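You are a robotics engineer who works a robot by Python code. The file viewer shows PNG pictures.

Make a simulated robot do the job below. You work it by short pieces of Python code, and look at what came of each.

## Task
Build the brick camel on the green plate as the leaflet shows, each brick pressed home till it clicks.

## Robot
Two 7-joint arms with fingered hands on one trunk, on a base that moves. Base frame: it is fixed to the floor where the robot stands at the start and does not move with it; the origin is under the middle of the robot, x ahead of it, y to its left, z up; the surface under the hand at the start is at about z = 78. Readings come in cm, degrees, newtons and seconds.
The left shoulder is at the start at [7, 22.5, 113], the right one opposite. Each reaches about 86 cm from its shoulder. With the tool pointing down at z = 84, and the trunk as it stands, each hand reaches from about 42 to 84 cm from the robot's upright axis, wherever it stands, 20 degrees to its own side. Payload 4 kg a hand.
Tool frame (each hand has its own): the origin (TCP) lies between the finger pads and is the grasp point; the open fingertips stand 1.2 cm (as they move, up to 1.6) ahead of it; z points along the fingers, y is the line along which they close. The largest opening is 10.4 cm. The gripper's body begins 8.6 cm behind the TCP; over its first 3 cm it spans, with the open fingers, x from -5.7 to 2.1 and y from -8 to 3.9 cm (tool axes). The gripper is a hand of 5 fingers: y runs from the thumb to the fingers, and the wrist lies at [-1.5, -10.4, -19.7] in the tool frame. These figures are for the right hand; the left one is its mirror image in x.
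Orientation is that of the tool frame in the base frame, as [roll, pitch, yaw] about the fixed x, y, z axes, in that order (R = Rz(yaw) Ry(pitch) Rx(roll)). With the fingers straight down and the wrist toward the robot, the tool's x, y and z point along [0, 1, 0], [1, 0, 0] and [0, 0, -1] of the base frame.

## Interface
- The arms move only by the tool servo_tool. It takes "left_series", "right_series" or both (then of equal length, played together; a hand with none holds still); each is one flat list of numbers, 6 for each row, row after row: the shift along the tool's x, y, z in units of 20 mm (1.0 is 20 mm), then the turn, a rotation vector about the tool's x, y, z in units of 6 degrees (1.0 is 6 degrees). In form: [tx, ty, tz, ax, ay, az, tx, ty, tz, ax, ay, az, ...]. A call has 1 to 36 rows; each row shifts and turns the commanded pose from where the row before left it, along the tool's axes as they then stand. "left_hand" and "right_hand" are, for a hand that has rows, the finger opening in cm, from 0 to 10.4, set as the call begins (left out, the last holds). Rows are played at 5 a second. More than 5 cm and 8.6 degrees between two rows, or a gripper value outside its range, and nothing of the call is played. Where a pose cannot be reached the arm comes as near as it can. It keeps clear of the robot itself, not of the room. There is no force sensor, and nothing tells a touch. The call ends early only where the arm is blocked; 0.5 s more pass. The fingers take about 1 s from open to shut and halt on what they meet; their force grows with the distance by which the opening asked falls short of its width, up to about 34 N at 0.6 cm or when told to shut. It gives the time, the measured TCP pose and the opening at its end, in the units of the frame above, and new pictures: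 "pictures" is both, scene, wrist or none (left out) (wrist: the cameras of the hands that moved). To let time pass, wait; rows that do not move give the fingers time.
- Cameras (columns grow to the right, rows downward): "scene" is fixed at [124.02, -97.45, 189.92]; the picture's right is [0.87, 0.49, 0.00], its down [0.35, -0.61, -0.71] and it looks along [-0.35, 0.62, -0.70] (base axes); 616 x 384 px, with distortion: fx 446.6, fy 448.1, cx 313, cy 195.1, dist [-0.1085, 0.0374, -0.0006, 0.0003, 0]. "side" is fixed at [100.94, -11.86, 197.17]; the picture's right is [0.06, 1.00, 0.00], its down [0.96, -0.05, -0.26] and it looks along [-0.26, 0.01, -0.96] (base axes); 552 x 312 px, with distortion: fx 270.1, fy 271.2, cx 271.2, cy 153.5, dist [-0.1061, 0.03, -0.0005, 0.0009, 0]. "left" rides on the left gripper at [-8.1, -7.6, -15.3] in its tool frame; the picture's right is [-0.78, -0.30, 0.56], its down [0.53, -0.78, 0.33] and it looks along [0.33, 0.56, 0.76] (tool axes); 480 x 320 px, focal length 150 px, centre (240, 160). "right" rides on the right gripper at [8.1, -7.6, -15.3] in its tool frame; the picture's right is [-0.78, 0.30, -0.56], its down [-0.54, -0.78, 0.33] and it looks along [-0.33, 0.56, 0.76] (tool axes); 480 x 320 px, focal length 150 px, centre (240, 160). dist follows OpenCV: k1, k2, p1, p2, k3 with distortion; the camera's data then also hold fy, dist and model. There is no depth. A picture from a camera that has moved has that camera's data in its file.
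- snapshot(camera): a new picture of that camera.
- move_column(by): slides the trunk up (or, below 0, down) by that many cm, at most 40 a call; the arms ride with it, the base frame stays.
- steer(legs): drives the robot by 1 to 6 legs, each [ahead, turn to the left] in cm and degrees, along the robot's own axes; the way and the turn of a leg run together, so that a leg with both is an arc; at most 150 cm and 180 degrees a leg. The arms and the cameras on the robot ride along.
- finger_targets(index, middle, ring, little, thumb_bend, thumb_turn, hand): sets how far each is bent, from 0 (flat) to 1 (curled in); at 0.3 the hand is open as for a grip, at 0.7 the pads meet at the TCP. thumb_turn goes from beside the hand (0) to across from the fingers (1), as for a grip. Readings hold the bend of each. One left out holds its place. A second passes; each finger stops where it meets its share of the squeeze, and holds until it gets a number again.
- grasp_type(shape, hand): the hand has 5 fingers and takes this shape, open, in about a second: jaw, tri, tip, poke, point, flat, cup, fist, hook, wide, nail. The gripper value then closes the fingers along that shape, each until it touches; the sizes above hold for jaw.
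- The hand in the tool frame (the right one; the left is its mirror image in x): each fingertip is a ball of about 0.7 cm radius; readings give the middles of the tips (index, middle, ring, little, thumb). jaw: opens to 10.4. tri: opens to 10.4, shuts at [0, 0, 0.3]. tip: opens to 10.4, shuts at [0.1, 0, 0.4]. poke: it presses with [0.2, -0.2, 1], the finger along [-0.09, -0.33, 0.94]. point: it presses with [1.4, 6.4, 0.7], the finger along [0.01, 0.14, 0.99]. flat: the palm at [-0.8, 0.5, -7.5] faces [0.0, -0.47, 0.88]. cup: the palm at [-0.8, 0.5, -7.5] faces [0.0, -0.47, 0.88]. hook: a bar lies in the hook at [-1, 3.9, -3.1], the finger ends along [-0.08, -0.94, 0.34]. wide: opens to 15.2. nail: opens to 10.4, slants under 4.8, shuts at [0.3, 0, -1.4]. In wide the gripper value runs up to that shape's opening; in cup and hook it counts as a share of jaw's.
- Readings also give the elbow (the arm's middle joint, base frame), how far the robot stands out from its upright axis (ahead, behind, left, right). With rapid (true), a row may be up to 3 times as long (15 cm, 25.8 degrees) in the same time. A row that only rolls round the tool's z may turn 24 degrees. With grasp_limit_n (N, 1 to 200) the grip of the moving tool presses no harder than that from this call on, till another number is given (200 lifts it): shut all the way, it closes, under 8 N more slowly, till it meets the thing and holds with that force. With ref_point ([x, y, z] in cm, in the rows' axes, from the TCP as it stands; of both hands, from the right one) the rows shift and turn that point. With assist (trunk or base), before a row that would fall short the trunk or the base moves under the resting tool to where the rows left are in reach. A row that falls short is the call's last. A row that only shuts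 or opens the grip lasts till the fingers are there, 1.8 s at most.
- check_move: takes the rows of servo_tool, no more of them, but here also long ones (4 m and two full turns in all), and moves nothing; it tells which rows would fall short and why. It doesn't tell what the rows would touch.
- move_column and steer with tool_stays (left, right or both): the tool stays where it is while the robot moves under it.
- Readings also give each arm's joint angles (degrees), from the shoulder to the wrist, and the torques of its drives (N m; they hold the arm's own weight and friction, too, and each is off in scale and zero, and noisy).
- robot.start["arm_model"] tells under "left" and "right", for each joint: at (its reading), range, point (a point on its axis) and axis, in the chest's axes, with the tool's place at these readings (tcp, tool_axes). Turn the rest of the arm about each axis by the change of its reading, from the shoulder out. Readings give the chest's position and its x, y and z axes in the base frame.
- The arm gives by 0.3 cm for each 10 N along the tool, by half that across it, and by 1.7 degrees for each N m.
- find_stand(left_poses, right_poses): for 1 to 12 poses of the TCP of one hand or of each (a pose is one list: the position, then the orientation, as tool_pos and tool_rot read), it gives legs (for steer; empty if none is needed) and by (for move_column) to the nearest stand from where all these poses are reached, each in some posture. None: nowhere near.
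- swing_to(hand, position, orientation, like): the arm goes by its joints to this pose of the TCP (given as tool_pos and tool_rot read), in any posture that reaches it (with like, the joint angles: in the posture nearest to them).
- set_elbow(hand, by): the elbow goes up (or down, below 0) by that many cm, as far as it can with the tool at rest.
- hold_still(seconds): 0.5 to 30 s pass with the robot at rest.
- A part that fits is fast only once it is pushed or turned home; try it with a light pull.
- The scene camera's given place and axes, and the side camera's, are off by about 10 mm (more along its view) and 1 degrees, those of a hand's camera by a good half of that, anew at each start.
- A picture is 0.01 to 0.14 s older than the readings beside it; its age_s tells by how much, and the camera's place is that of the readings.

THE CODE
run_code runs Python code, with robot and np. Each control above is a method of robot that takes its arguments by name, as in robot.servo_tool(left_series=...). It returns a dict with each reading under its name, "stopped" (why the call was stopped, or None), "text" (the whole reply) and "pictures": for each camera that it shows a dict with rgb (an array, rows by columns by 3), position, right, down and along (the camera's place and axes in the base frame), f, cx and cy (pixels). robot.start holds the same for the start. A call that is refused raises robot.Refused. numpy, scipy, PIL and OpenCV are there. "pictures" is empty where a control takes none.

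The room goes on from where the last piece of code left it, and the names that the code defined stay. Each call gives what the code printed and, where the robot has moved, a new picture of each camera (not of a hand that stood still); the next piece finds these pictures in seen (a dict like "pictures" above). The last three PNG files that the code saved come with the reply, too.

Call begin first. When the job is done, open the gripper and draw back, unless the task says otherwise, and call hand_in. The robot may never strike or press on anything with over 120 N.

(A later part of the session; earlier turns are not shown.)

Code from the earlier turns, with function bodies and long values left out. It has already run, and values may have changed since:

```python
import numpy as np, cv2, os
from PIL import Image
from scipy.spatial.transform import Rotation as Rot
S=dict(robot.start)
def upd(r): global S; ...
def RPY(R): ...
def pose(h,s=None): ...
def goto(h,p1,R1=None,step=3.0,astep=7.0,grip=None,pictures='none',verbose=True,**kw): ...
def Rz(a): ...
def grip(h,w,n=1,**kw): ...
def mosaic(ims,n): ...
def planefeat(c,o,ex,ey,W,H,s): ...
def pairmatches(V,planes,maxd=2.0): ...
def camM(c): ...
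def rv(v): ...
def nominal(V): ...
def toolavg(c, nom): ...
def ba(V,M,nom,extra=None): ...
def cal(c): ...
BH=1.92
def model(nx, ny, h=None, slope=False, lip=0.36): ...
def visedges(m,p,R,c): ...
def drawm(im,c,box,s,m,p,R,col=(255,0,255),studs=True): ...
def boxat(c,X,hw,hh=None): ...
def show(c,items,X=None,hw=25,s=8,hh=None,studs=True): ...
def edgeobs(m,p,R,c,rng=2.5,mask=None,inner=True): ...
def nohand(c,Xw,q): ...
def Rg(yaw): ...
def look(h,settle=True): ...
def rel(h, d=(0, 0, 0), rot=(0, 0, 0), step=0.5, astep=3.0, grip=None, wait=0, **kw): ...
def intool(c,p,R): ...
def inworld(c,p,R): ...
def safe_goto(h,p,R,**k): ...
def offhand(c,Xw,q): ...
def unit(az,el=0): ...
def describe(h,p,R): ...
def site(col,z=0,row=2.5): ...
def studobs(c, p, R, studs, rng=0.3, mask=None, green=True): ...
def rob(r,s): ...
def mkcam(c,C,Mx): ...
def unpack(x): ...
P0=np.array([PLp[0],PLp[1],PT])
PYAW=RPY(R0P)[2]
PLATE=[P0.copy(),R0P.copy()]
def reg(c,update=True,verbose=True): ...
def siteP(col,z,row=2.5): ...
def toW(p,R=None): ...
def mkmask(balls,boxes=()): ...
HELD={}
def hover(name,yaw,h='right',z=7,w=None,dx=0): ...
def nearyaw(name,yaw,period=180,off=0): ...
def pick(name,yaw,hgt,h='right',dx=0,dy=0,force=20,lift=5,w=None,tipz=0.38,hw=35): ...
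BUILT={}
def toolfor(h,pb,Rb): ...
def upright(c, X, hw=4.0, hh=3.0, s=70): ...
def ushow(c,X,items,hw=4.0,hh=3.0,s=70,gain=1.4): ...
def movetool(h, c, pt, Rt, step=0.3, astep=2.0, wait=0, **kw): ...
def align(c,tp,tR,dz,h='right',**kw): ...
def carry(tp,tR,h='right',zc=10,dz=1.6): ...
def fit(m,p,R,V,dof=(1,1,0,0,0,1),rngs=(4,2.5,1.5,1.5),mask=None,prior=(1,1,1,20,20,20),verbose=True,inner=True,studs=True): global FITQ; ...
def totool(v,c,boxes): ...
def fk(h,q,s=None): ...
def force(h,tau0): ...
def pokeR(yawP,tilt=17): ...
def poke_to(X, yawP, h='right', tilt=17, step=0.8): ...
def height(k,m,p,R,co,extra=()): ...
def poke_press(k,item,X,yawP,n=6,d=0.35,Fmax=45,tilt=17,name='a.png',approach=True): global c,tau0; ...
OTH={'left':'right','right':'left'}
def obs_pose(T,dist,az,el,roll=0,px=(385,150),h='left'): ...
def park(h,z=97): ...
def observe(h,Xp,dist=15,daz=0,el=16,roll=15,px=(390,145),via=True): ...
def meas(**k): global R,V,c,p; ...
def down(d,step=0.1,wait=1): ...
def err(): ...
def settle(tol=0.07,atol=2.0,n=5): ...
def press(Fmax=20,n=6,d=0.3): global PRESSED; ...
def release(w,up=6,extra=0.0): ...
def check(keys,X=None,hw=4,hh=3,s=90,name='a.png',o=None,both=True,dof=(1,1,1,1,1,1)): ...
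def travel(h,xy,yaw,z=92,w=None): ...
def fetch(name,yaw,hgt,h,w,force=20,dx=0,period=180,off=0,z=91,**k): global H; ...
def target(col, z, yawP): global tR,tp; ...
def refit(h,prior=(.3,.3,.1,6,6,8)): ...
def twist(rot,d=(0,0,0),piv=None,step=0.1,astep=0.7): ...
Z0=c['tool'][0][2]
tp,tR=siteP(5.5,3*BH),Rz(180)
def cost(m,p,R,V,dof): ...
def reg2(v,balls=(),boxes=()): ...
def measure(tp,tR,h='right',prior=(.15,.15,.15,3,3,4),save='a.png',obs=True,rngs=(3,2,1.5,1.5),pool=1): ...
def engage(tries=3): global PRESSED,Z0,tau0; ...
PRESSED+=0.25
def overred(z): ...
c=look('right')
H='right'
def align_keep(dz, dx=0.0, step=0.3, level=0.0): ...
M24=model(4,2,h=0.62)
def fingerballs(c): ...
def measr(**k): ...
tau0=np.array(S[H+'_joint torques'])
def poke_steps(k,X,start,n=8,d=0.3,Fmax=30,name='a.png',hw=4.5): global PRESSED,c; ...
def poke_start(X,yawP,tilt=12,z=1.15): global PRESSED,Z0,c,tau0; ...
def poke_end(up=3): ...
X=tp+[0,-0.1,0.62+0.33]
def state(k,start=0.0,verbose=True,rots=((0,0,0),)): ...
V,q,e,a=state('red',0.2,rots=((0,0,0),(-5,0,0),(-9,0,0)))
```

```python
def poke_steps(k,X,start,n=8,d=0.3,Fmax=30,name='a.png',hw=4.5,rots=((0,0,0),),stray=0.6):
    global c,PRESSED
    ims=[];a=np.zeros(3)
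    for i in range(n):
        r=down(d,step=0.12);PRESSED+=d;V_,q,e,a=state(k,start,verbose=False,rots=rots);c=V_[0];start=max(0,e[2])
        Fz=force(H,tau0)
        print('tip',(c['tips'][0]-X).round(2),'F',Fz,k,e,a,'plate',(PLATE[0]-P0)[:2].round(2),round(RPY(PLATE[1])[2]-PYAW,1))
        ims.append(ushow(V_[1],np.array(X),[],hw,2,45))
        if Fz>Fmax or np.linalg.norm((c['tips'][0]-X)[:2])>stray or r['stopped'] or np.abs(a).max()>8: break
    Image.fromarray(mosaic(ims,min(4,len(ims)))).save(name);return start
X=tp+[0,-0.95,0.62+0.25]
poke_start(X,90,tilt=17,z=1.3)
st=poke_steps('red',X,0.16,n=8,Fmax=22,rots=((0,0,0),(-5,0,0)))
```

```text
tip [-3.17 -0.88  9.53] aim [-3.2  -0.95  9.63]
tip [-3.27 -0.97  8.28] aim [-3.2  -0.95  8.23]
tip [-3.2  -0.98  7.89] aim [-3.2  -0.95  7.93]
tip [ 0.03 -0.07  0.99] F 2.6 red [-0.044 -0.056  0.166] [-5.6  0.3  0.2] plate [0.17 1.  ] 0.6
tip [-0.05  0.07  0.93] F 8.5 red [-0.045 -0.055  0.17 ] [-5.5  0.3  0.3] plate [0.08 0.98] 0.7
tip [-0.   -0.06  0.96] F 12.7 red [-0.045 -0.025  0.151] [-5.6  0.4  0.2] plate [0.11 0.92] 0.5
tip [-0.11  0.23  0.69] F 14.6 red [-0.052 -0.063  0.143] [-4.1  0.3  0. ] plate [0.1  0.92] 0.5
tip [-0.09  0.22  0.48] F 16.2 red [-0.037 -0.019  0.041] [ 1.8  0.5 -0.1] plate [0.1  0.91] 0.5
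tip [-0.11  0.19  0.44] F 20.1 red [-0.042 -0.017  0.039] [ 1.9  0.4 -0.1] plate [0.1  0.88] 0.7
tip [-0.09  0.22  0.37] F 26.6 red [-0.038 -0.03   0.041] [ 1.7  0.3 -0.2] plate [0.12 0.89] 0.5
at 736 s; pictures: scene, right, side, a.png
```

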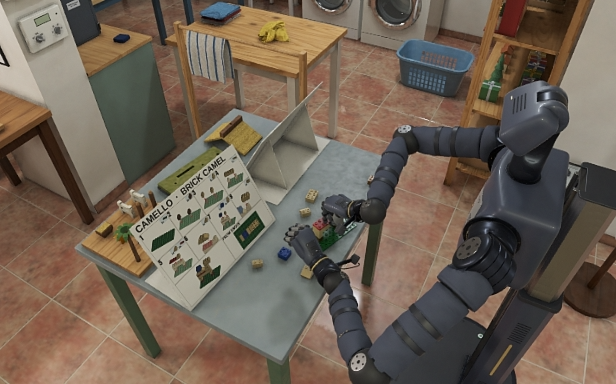

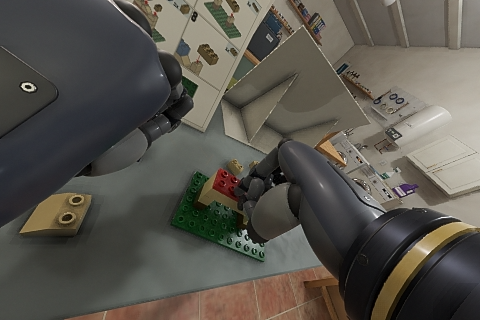

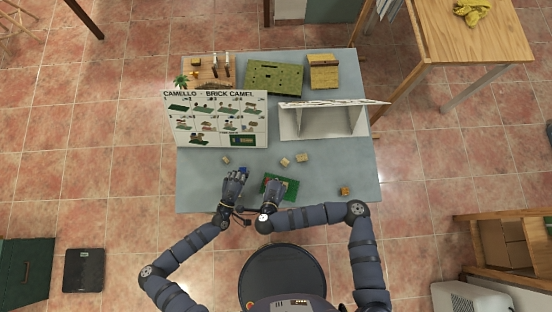

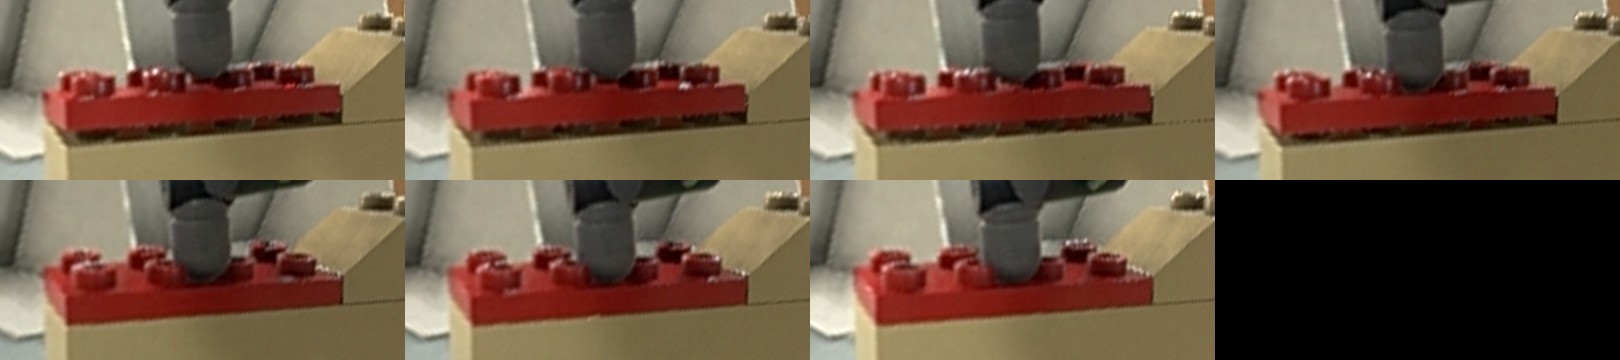

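```python
poke_end(2)
X=tp+[0,-0.1,0.62+0.04]
poke_start(X,90,tilt=17,z=1.15)
st=poke_steps('red',X,0.04,n=8,Fmax=28,rots=((0,0,0),(2,0,0)))
poke_end(6)
V,q,e,a=state('red',0.0)
Image.fromarray(mosaic([ushow(v,tp+[0,0,0.3],it,4.5,2.8,80) for it in ([(M24,*q)],[]) for v in V],2)).save('b.png')
```

```text
tip [-3.24 -0.09  9.36] aim [-3.2  -0.1   9.42]
tip [-3.23 -0.05  7.85] aim [-3.2  -0.1   7.87]
tip [-3.19 -0.12  7.59] aim [-3.2  -0.1   7.57]
tip [ 0.07 -0.04  0.82] F 0.6 red [-0.041 -0.012  0.041] [ 1.8  0.3 -0.1] plate [-0.13  1.05] 0.3
tip [ 0.12 -0.11  0.63] F 5.3 red [-0.043 -0.012  0.04 ] [ 1.7  0.3 -0.1] plate [-0.15  1.05] 0.4
tip [ 0.15 -0.04  0.52] F 10.4 red [-0.031 -0.022  0.036] [ 1.6  0.2 -0.4] plate [0.02 1.08] 0.4
tip [-0.01 -0.09  0.56] F 16.9 red [-0.044 -0.01   0.042] [1.8 0.3 0.1] plate [0.01 1.08] 0.3
tip [ 0.1  -0.08  0.48] F 19.2 red [-0.046 -0.021  0.011] [ 0.5  0.1 -0.1] plate [-0.15  1.12] 0.3
tip [ 0.13 -0.1   0.36] F 23.0 red [-0.037 -0.039  0.008] [ 0.1  0.3 -0.4] plate [-0.04  1.06] 0.3
tip [-0.03 -0.08  0.55] F 28.7 red [-0.038 -0.006  0.002] [ 0.3  0.3 -0.1] plate [-0.07  1.05] 0.3
red [-0.017  0.002  0.006] [ 0.7  0.1 -0.1] 223 0.09
at 761 s; pictures: scene, right, side, a.png, b.png
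```

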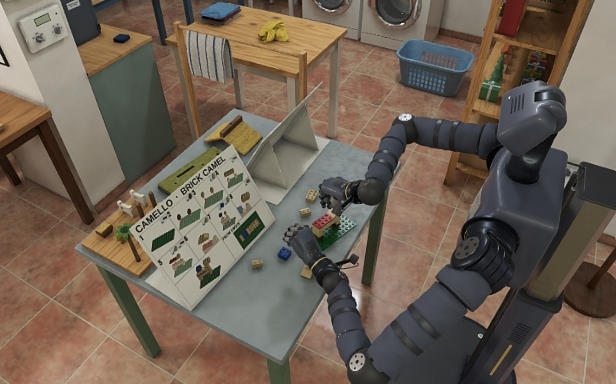

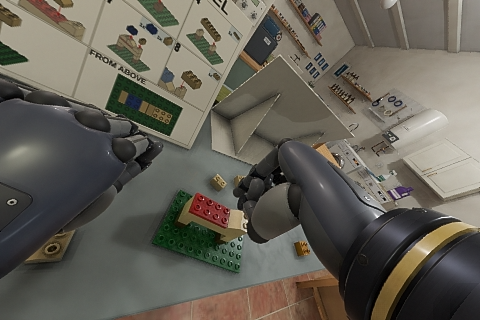

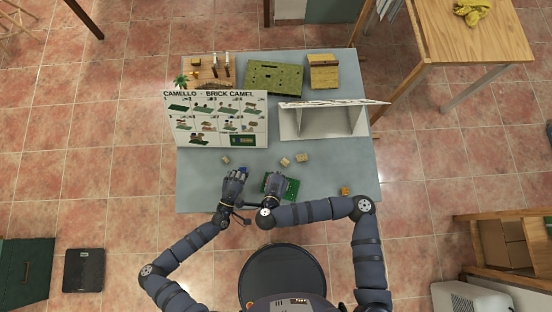

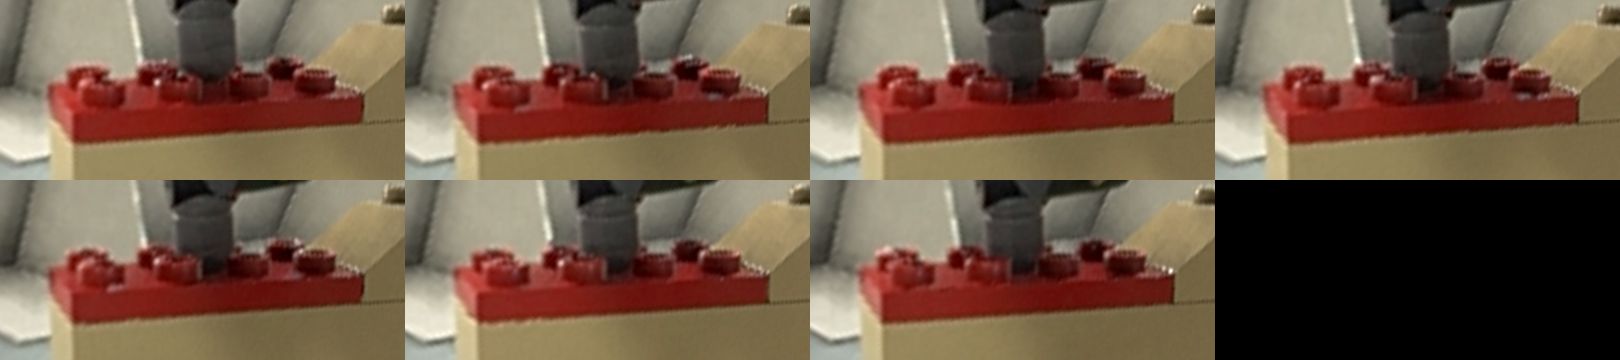

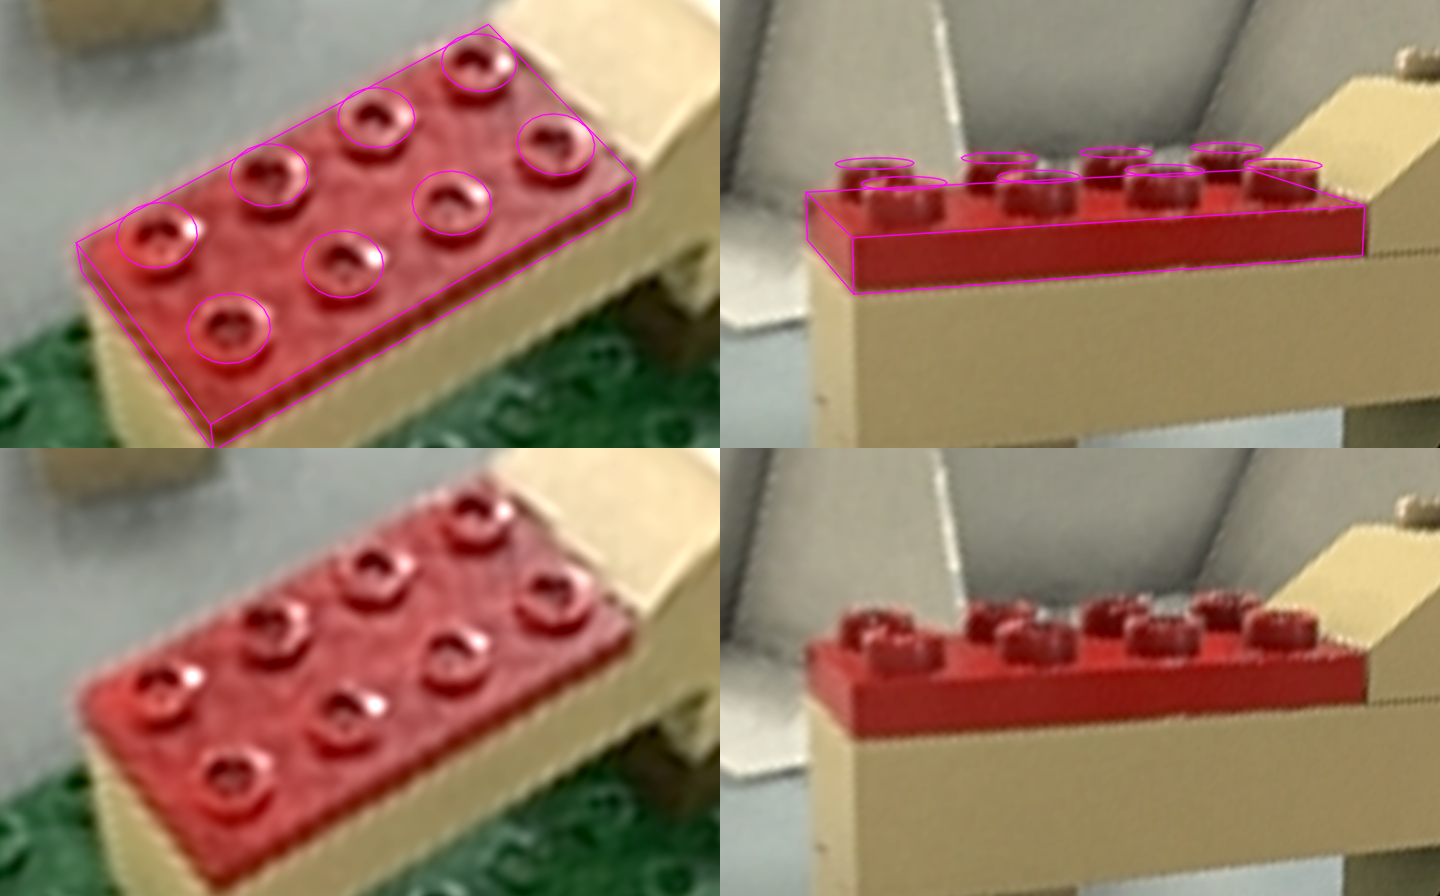

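```python
RH=0.64;GAP=0.05;M24=model(4,2,h=RH);GAP=0.02;BUILT['red']=(M24,siteP(2.5,3*BH),Rz(0))
goto('right',pose('right')[0]+[0,6,3],Rg(190),verbose=False)
upd(robot.grasp_type(shape='tri',hand='right'));upd(robot.hold_still(seconds=0.7));print(S['right_fingertips'])
observe('left',siteP(3.3,6.8),17,-20,13,-2,px=(378,150),via=False)
fetch('slopeA',229.5,1.0,'right',4.4,force=13,dx=0.2,off=90,z=93,lift=10)
tp,tR=siteP(3.5,3*BH+RH),Rz(0)
print(RPY(toolfor('right',tp,tR)[1]))
carry(tp,tR,h='right',zc=13,dz=1.5)
meas(prior=(.2,.2,.2,3,3,4))
```

```text
[[0.82, 5.79, 0.32], [-0.87, 5.91, 0.39], [-2.49, -0.66, -5.51], [-3.54, -0.88, -6.16], [-0.02, -5.81, 0.24]]
tcp [ 76.6 -20.6  89.9] cam [ 95.2 -19.   89.2] wrist [ 96.7 -30.1  89.5] z [-0.85  0.28 -0.44] y [-0.38  0.26  0.89]
left at [ 76.55 -20.63  89.81] [ 116.4   -6.6 -111.2] err [-0.02 -0.06 -0.07] 0.17 w 9.6
fit [72.137 -4.101 77.98 ] [  0.    0.  139.5] n 61 med 0.11 sd [0.013 0.014 0.67 ]
fit [72.102 -4.053 77.98 ] [  0.    0.  139.1] n 65 med 0.11 sd [0.011 0.012 0.508]
fit [72.071 -4.069 77.98 ] [  0.    0.  139.3] n 65 med 0.04 sd [0.01  0.01  0.487]
held 2.79 [[0.83, 2.0, 0.41], [-0.92, 1.96, 0.44], [0.01, -2.14, 0.27]]
fit [72.127 -4.04  87.795] [ -0.4   0.3 137.4] n 52 med 0.05 sd [0.043 0.016 0.064 0.648 0.636 0.603]
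in hand [-0.188 -0.092  1.486] before [-0.176  0.021  1.457]
[ 179.807    0.641 -177.889]
right at [82.17 -8.47 88.06] [ 179.9    0.4 -106.4] err [-0.03  0.14  0.12] 0.26 w 2.79
off [-0.056 -0.051  1.516] turn [0.5 0.3 0. ] | in hand [-0.12 -0.15  1.39] tool [-1.79  0.08  9.31] w 2.79 | plate [-0.2   1.24] 0.9 | n 140 0.09
at 784 s; pictures: scene, right, left, side, b.png, a.png
```

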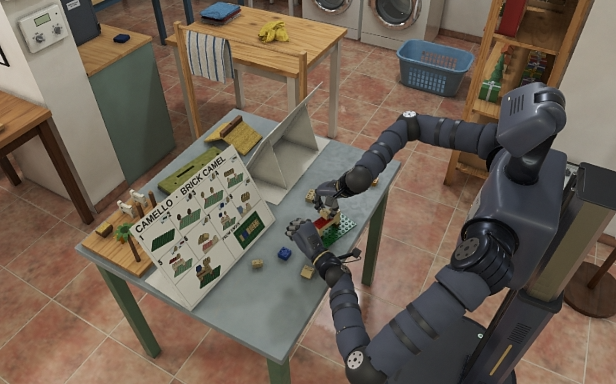

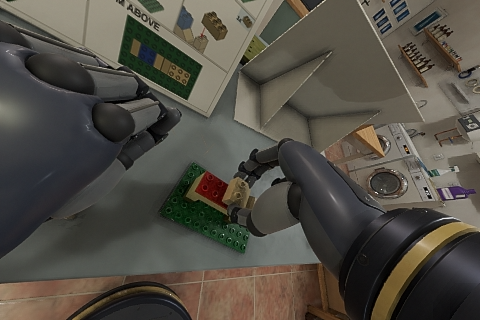

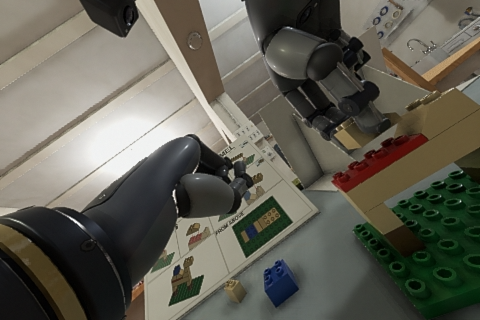

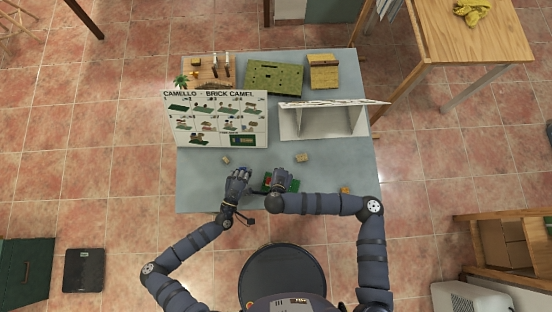

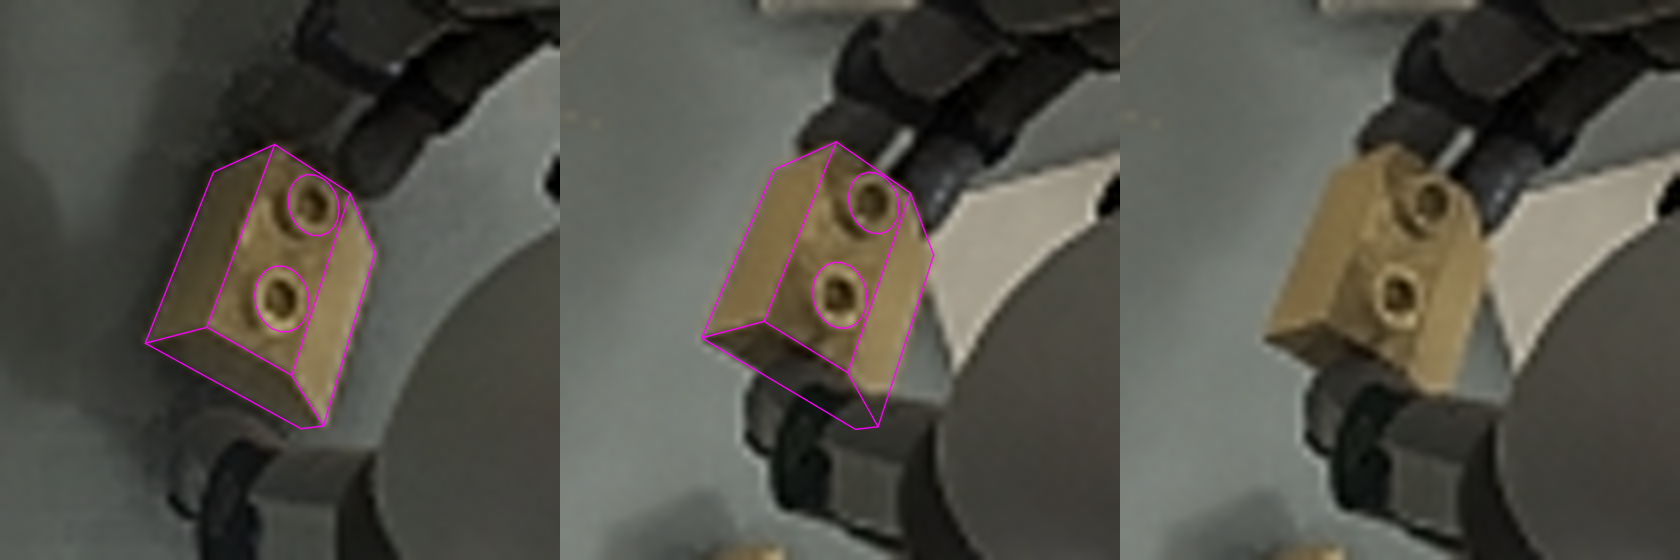

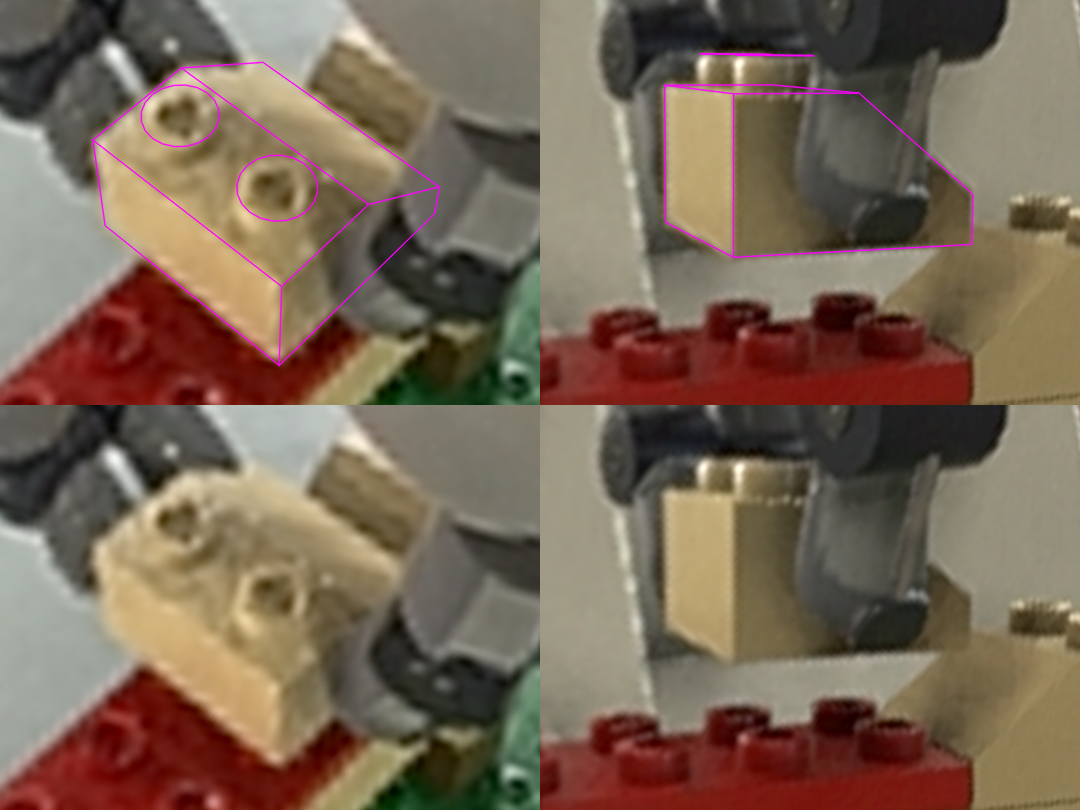

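```python
def seat(Fmax=19,grip_n=22,tol=0.06,atol=1.5,n=7):
    if not settle(tol=tol,atol=atol,n=6): print('not settled');return False
    if not engage(): print('not engaged');return False
    os.remove('a.png');os.remove('b.png')
    global PRESSED
    down(0.25);PRESSED+=0.25;meas(save=None)
    upd(robot.servo_tool(**{H+'_series':[0.]*6},grasp_limit_n=grip_n))
    press(Fmax,n=n);return True
seat()
```

```text
off [-0.084 -0.065  1.021] turn [0.1 0.3 0.1] | in hand [-0.09 -0.17  1.34] tool [-1.8   0.1   8.76] w 2.79 | plate [-0.19  1.23] 0.9 | n 136 0.1
off [ 0.067 -0.007  0.572] turn [ 1.  -0.8 -2. ] | in hand [-0.09 -0.18  1.39] tool [-1.66  0.16  8.36] w 2.7 | plate [-0.2   1.23] 0.9 | n 135 0.1
off [-0.048  0.052  0.583] turn [0.8 0.2 0.7] | in hand [-0.1  -0.16  1.43] tool [-1.77  0.22  8.41] w 2.58 | plate [-0.2   1.24] 0.9 | n 135 0.09
off [-0.     0.01   0.375] turn [0.1 0.6 0.6] | in hand [-0.13 -0.16  1.4 ] tool [-1.75  0.2   8.17] w 2.61 | plate [-0.13  1.25] 1.3 | n 137 0.1
off [-0.018  0.029  0.326] turn [ 0.6 -0.5  0.5] | in hand [-0.14 -0.17  1.35] tool [-1.78  0.22  8.07] w 2.65 | plate [-0.07  1.23] 1.2 | n 142 0.12
off [-0.     0.     0.276] turn [-0.5 -1.6  0.3] | in hand [-0.19 -0.19  1.31] tool [-1.81  0.22  7.98] w 2.44 | plate [-0.07  1.22] 1.2 | n 124 0.11
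    F 6.3 tips z [7.53 7.64 7.74]
off [0.003 0.005 0.068] turn [-0.5 -1.3  0.1] | in hand [-0.19 -0.19  1.3 ] tool [-1.81  0.23  7.76] w 2.44 | plate [-0.07  1.29] 1.2 | n 125 0.11
    F 9.2 tips z [7.31 7.42 7.54]
off [0.002 0.019 0.01 ] turn [ 0.9 -0.1  0.2] | in hand [-0.18 -0.17  1.27] tool [-1.79  0.21  7.67] w 2.43 | plate [-0.11  1.32] 1.2 | n 124 0.1
    F 12.5 tips z [7.22 7.33 7.45]
off [0.002 0.009 0.003] turn [ 0.4 -0.1  0.2] | in hand [-0.17 -0.22  1.19] tool [-1.79  0.25  7.58] w 2.56 | plate [-0.11  1.31] 1.2 | n 120 0.1
    F 18.3 tips z [7.25 7.22 7.36]
off [0.001 0.017 0.   ] turn [0.4 0.  0.3] | in hand [-0.19 -0.22  1.14] tool [-1.8   0.26  7.53] w 2.63 | plate [-0.12  1.3 ] 1.3 | n 123 0.08
    F 20.7 tips z [7.21 7.17 7.31]
at 799 s; pictures: scene, right, side, c.png
```

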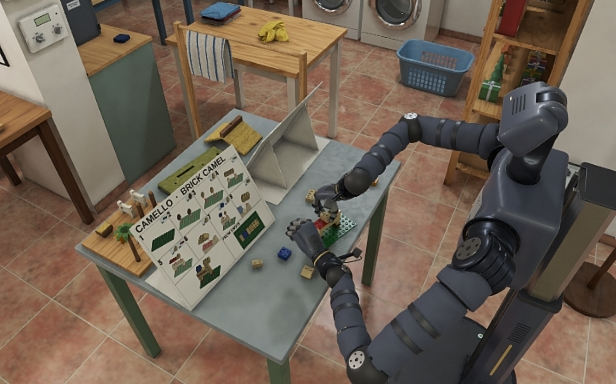

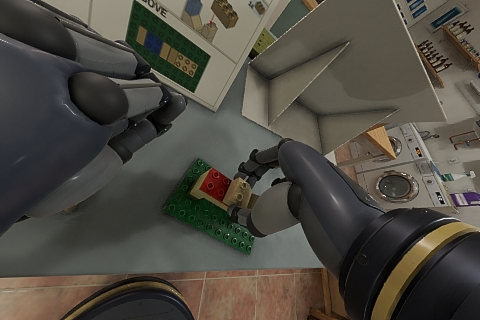

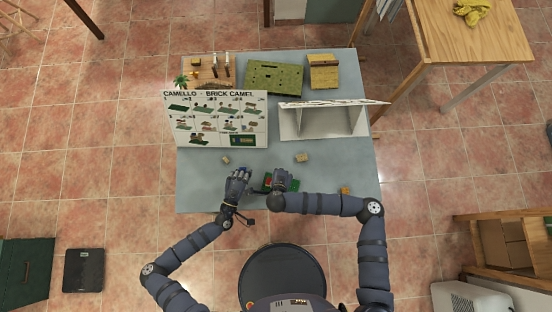

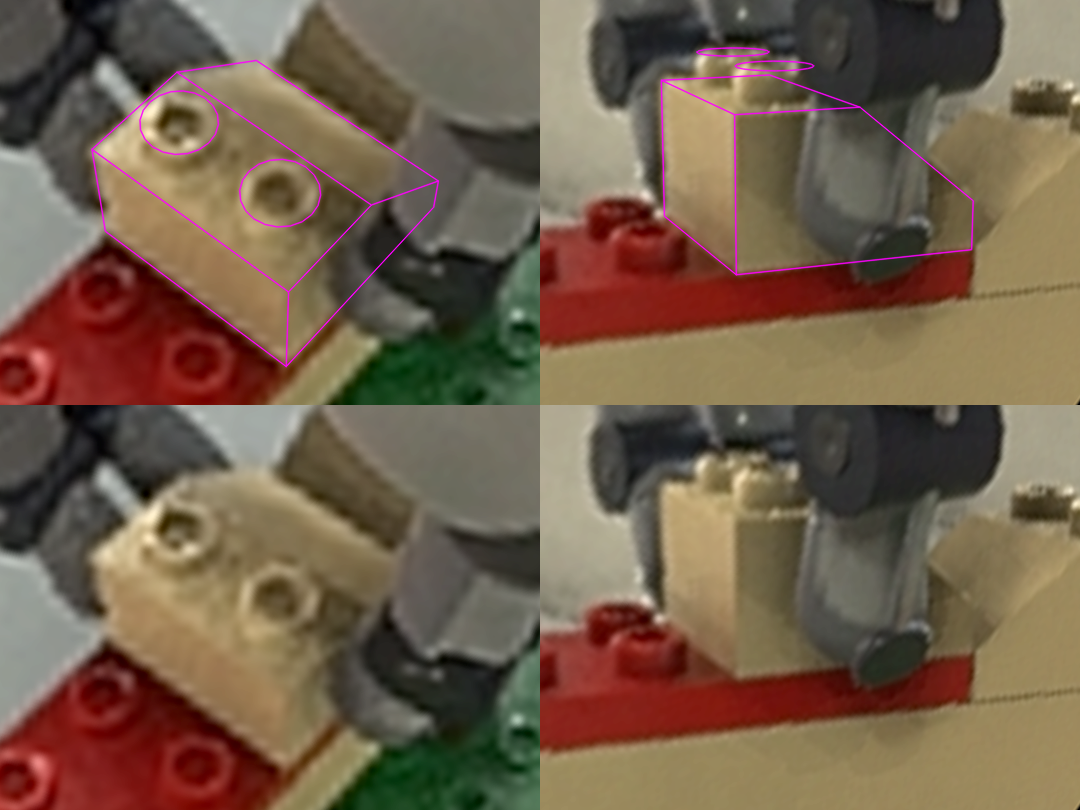

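```python
release(4.3)
park('right');park('left')
upd(robot.grasp_type(shape='fist',hand='right'));upd(robot.grasp_type(shape='tri',hand='left'))
fetch('slopeB',180,1.0,'left',4.4,force=13,dx=-0.2,off=90,z=93,lift=10)
observe('right',siteP(2.0,6.8),17,16,13,-2,px=(378,150))
tp,tR=siteP(1.5,3*BH+RH),Rz(180)
print(RPY(toolfor('left',tp,tR)[1]))
carry(tp+[-0.4,0,0],tR,h='left',zc=14,dz=2.8)
meas(prior=(.2,.2,.2,3,3,4))
```

```text
fit [ 84.919 -26.109  77.98 ] [  0.    0.  -88.9] n 66 med 0.15 sd [0.016 0.012 0.659]
fit [ 84.864 -26.015  77.98 ] [  0.    0.  -88.9] n 70 med 0.08 sd [0.013 0.01  0.46 ]
fit [ 85.005 -26.014  77.98 ] [  0.    0.  -88.9] n 61 med 0.11 sd [0.011 0.011 0.444]
held 2.48 [[-0.85, 1.9, 0.47], [1.02, 1.94, 0.41], [-0.05, -2.08, 0.3]]
fit [ 85.178 -26.096  87.943] [  0.4   0.3 -89.4] n 54 med 0.06 sd [0.035 0.031 0.061 0.533 0.736 0.595]
in hand [ 0.102 -0.139  1.406] before [ 0.11  -0.035  1.336]
tcp [84.5  2.5 89.6] cam [ 98.2 -11.2  89.2] wrist [106.1  -3.2  89.3] z [-0.83  0.34 -0.44] y [-0.46  0.05  0.89]
right at [84.53  2.51 89.65] [ 116.8    6.4 -108.9] err [ 0.01 -0.01  0.01] 0.28 w 0.0
[ 179.435   -0.683 -179.281]
left at [ 81.36 -11.53  89.02] [ 179.4   -0.6 -107.3] err [ 0.14  0.14 -0.15] 0.14 w 2.48
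off [-0.406  0.065  2.611] turn [-0.  -0.4 -0.8] | in hand [ 0.11 -0.17  1.37] tool [-5.09  0.22 10.38] w 2.48 | plate [-0.05  1.4 ] 1.5 | n 129 0.1
at 836 s; pictures: scene, right, left, side, b.png, a.png
```

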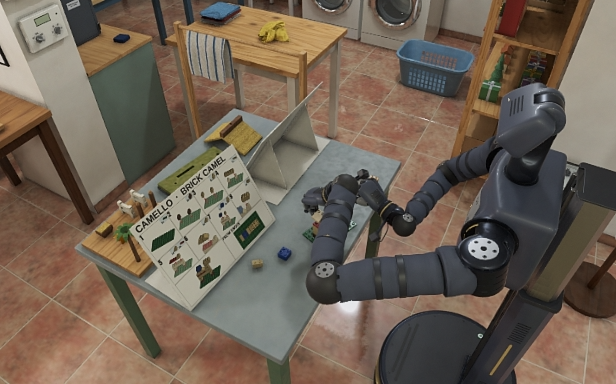

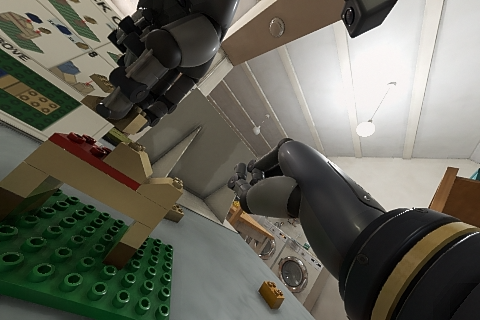

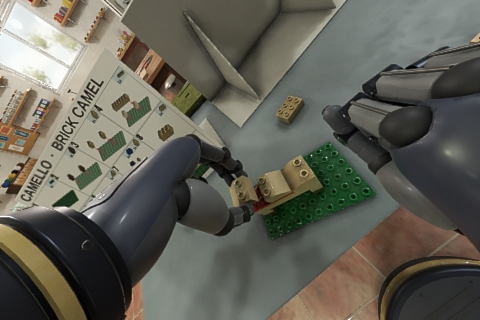

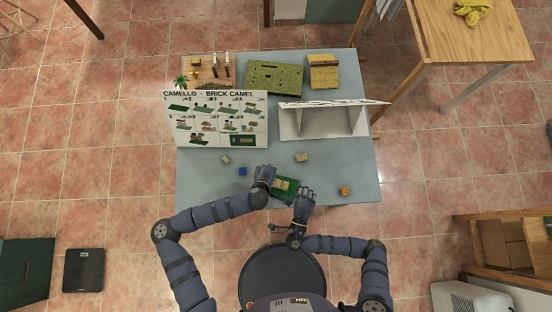

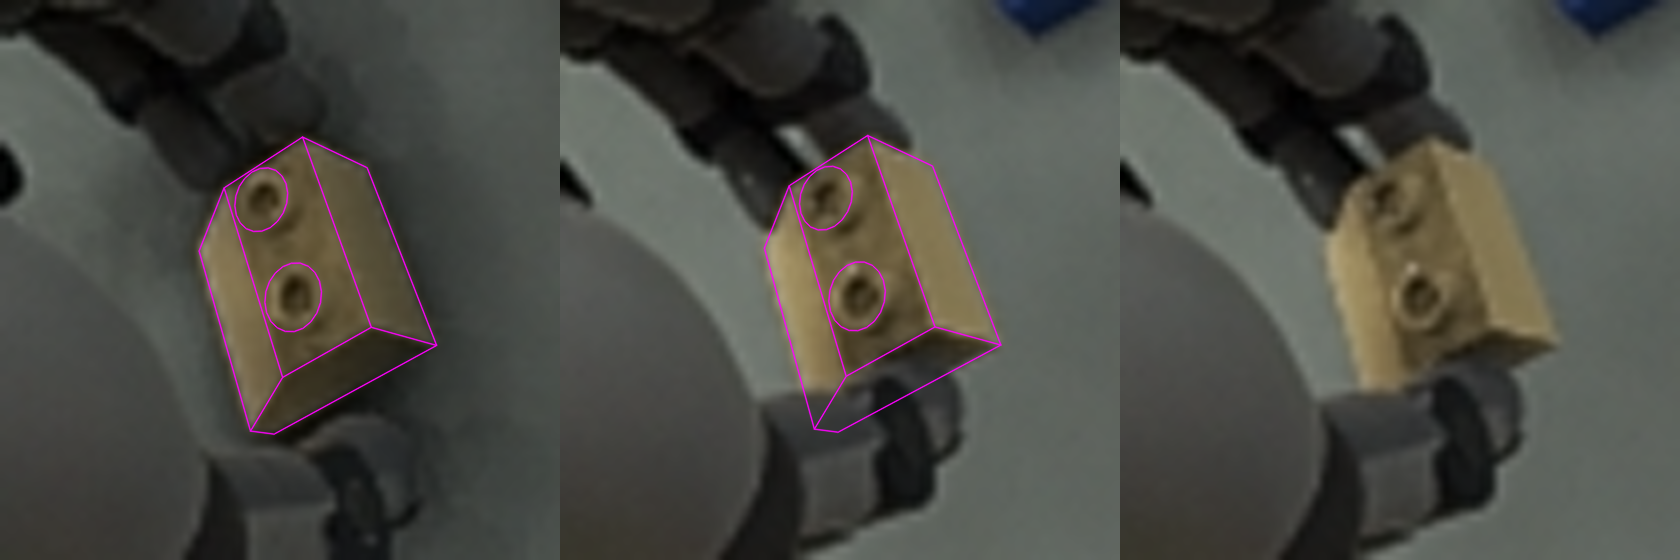

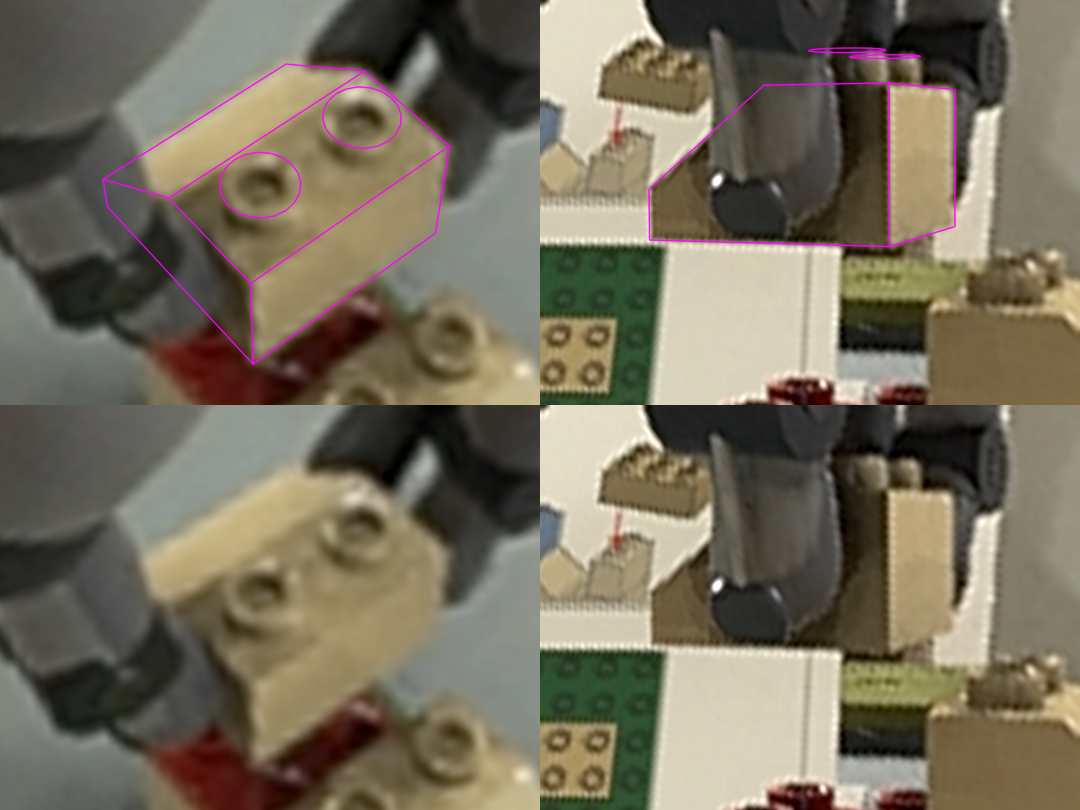

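```python
align(c,tp+[-0.3,0,0],tR,1.0,h=H);meas(save=None)
for i in range(5):
    align(c,tp+[-0.04,0,0],tR,0.65,h=H,step=0.15);meas(save='a.png')
    e,a=err()
    if abs(e[0]+0.03)<0.05 and abs(e[1])<0.06 and np.abs(a).max()<1.5: break
if engage():
    down(0.25);PRESSED+=0.25;meas(save=None)
    upd(robot.servo_tool(**{H+'_series':[0.]*6},grasp_limit_n=22))
    press(19,n=7);os.remove('b.png')
```

```text
off [-0.259  0.162  1.046] turn [ 0.7 -0.   0.1] | in hand [ 0.11 -0.14  1.39] tool [-4.94  0.29  8.84] w 2.48 | plate [-0.05  1.4 ] 1.5 | n 118 0.14
off [-0.053 -0.031  0.592] turn [ 0.6  0.6 -0.5] | in hand [ 0.12 -0.11  1.39] tool [-4.72  0.08  8.38] w 2.48 | plate [-0.05  1.4 ] 1.5 | n 109 0.16
off [-0.051 -0.035  0.437] turn [ 0.4  0.3 -0.3] | in hand [ 0.12 -0.1   1.35] tool [-4.72  0.09  8.19] w 2.48 | plate [-0.05  1.4 ] 1.5 | n 109 0.15
off [-0.037 -0.062  0.507] turn [-0.5 -0.1 -0. ] | in hand [ 0.13 -0.11  1.4 ] tool [-4.71  0.08  8.3 ] w 2.48 | plate [-0.05  1.4 ] 1.5 | n 112 0.14
off [-0.015  0.02   0.362] turn [-0.1  0.5  1. ] | in hand [ 0.16 -0.13  1.39] tool [-4.66  0.17  8.15] w 2.47 | plate [-0.08  1.44] 1.5 | n 107 0.18
off [-0.002  0.01   0.324] turn [-0.1  0.7  0.4] | in hand [ 0.14 -0.15  1.31] tool [-4.66  0.18  8.04] w 2.48 | plate [0.   1.43] 1.4 | n 100 0.23
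off [-0.006  0.014  0.286] turn [-0.   1.9  0.7] | in hand [ 0.14 -0.16  1.28] tool [-4.67  0.18  7.96] w 2.31 | plate [-0.04  1.47] 1.5 | n 92 0.19
    F 5.3 tips z [7.55 7.64 7.63]
off [-0.015  0.009  0.045] turn [0.2 1.9 1.2] | in hand [ 0.18 -0.17  1.26] tool [-4.64  0.19  7.71] w 2.33 | plate [-0.04  1.47] 1.4 | n 88 0.27
    F 5.2 tips z [7.29 7.44 7.38]
off [-0.006  0.012  0.007] turn [0.4 0.5 1.2] | in hand [ 0.17 -0.18  1.24] tool [-4.64  0.2   7.65] w 2.39 | plate [-0.11  1.46] 1.5 | n 88 0.23
    F 8.9 tips z [7.24 7.38 7.32]
off [-0.007  0.012  0.009] turn [0.4 0.5 1.1] | in hand [ 0.2  -0.16  1.24] tool [-4.61  0.17  7.65] w 2.4 | plate [-0.12  1.45] 1.5 | n 89 0.25
    F 12.1 tips z [7.25 7.43 7.31]
off [-0.01   0.005  0.01 ] turn [0.5 0.7 1.4] | in hand [ 0.19 -0.18  1.19] tool [-4.62  0.19  7.6 ] w 2.38 | plate [-0.04  1.38] 1.5 | n 92 0.2
    F 14.8 tips z [7.19 7.28 7.22]
off [ 0.    -0.003  0.005] turn [0.3 0.6 1.3] | in hand [ 0.19 -0.22  0.92] tool [-4.62  0.22  7.33] w 2.38 | plate [-0.07  1.37] 1.5 | n 76 0.22
    F 15.1 tips z [6.92 7.01 6.94]
off [-0.024  0.013 -0.872] turn [ 2.4 -0.3  2.7] | in hand [ 0.21 -0.2   0.78] tool [-4.62  0.22  6.31] w 2.18 | plate [-0.01  1.44] 1.4 | n 35 0.33
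    F 7.2 tips z [5.88 6.09 6.03]
at 856 s; pictures: scene, left, side, a.png, c.png
```

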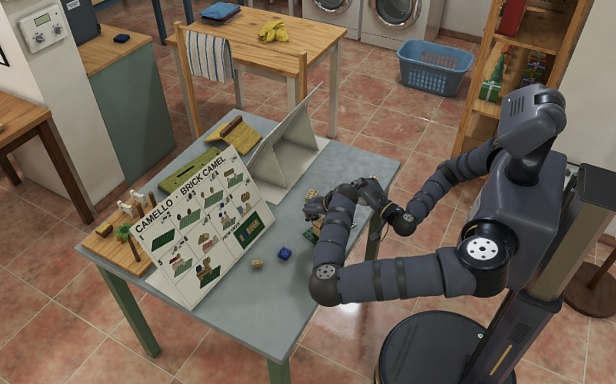

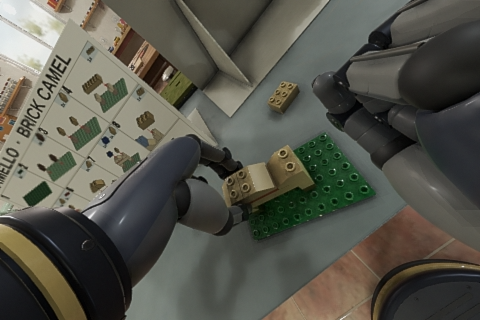

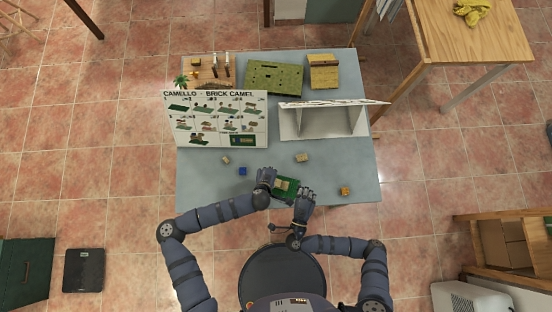

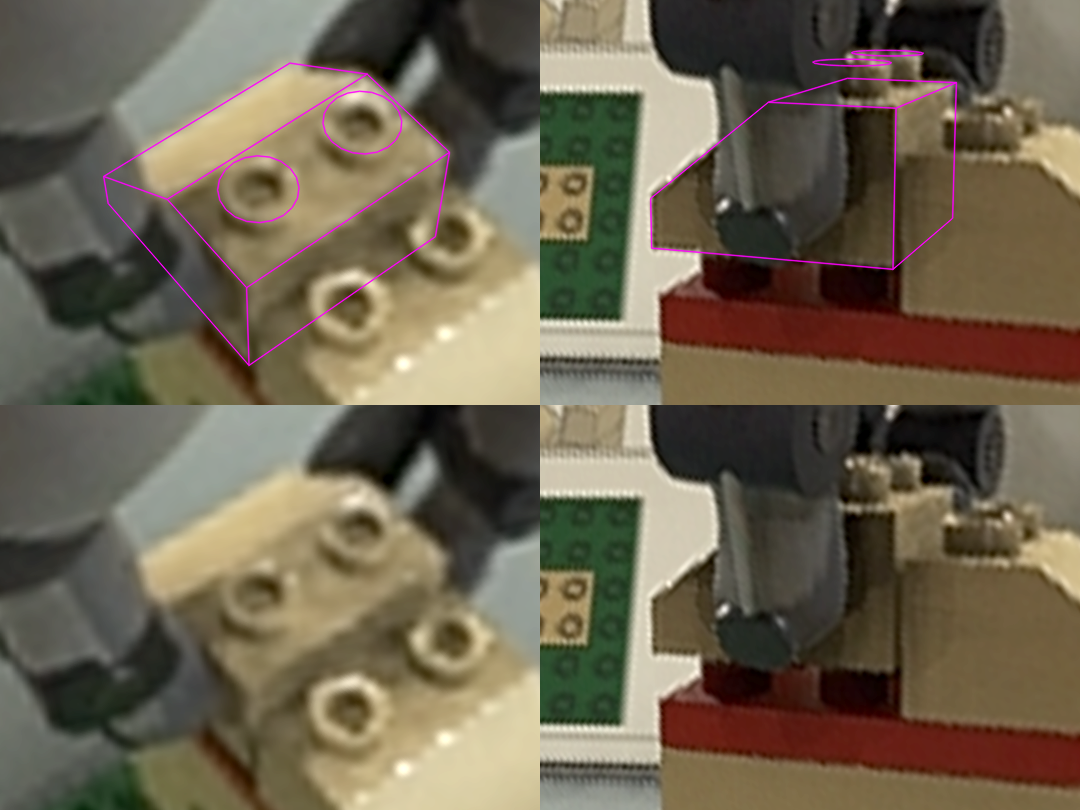

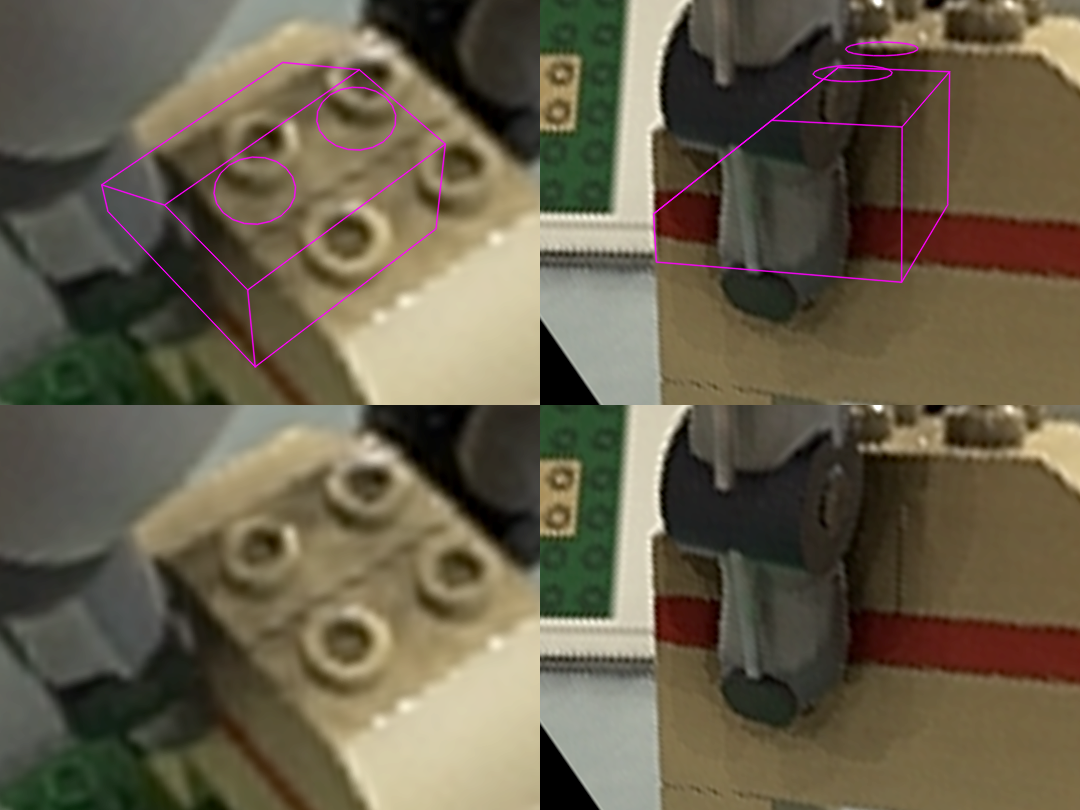

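```python
def press(Fmax=20,n=6,d=0.3):
    global PRESSED
    z0=HELD[H][2][2]
    for i in range(n):
        r=down(d);PRESSED+=d;meas(save='c.png');Fz=force(H,tau0);print('    F',Fz)
        e,a=err()
        if Fz>=Fmax or np.abs(e[:2]).max()>0.2 or np.abs(a).max()>6 or r['stopped'] or z0-HELD[H][2][2]>0.3: break
release(4.5,up=8)
for k in ('slopeA','slopeB','slopeC','red'): V,q,e,a=state(k)
Image.fromarray(np.hstack([ushow(v,siteP(3.5,6.5),[],6,3.5,60) for v in V])).save('c.png')
fetch('blue',178,1.25,'left',4.4,force=13,z=93,lift=10)
observe('right',siteP(2.7,8.6),17,16,12,-2,px=(378,150),via=False)
target(2.5,4*BH+RH,90)
carry(tp,tR,h='left',zc=15,dz=1.6)
meas(prior=(.2,.2,.2,3,3,4))
```

```text
slopeA [-0.011  0.057  0.017] [ 0.7 -0.1  0.8] 177 0.21
slopeB [-0.033  0.059 -0.018] [-0.  -0.  -0.4] 162 0.15
slopeC [-0.019  0.021  0.039] [ 0.7  1.1 -1. ] 138 0.32
red [-0.046 -0.007 -0.009] [-0.1  0.4  2. ] 225 0.13
fit [ 75.203 -23.132  77.98 ] [  0.    0.  177.4] n 58 med 0.18 sd [0.013 0.014 0.714]
fit [ 75.215 -23.152  77.98 ] [  0.    0.  177.3] n 60 med 0.14 sd [0.013 0.013 0.586]
fit [ 75.18  -23.152  77.98 ] [  0.    0.  177.7] n 60 med 0.1 sd [0.015 0.013 0.69 ]
held 2.5 [[-0.95, 1.84, 0.4], [0.79, 1.79, 0.36], [-0.03, -2.37, 0.32]]
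fit [ 75.428 -23.279  87.877] [  1.    0.4 177.7] n 54 med 0.14 sd [0.034 0.029 0.068 0.644 0.799 0.627]
in hand [ 0.108 -0.137  1.788] before [ 0.072 -0.011  1.72 ]
tcp [84.9  3.6 91.4] cam [ 98.7 -10.1  90.7] wrist [106.5  -2.1  90.7] z [-0.84  0.33 -0.43] y [-0.44  0.05  0.9 ]
right at [84.93  3.66 91.35] [ 116.1    6.4 -108.9] err [-0.02  0.08 -0.05] 0.59 w 0.0
target [-3.2   0.    8.32] [ 0.  0. 90.]
left at [81.93 -9.98 90.16] [ 179.6    0.8 -108. ] err [ 0.03 -0.17 -0.11] 0.12 w 2.31
off [-0.111 -0.047  1.581] turn [ 0.2 -1.3  0.8] | in hand [ 0.02 -0.17  1.73] tool [-3.3   0.11 11.63] w 2.31 | plate [-0.    1.34] 1.6 | n 140 0.15
at 882 s; pictures: scene, right, left, side, c.png, b.png, a.png
```

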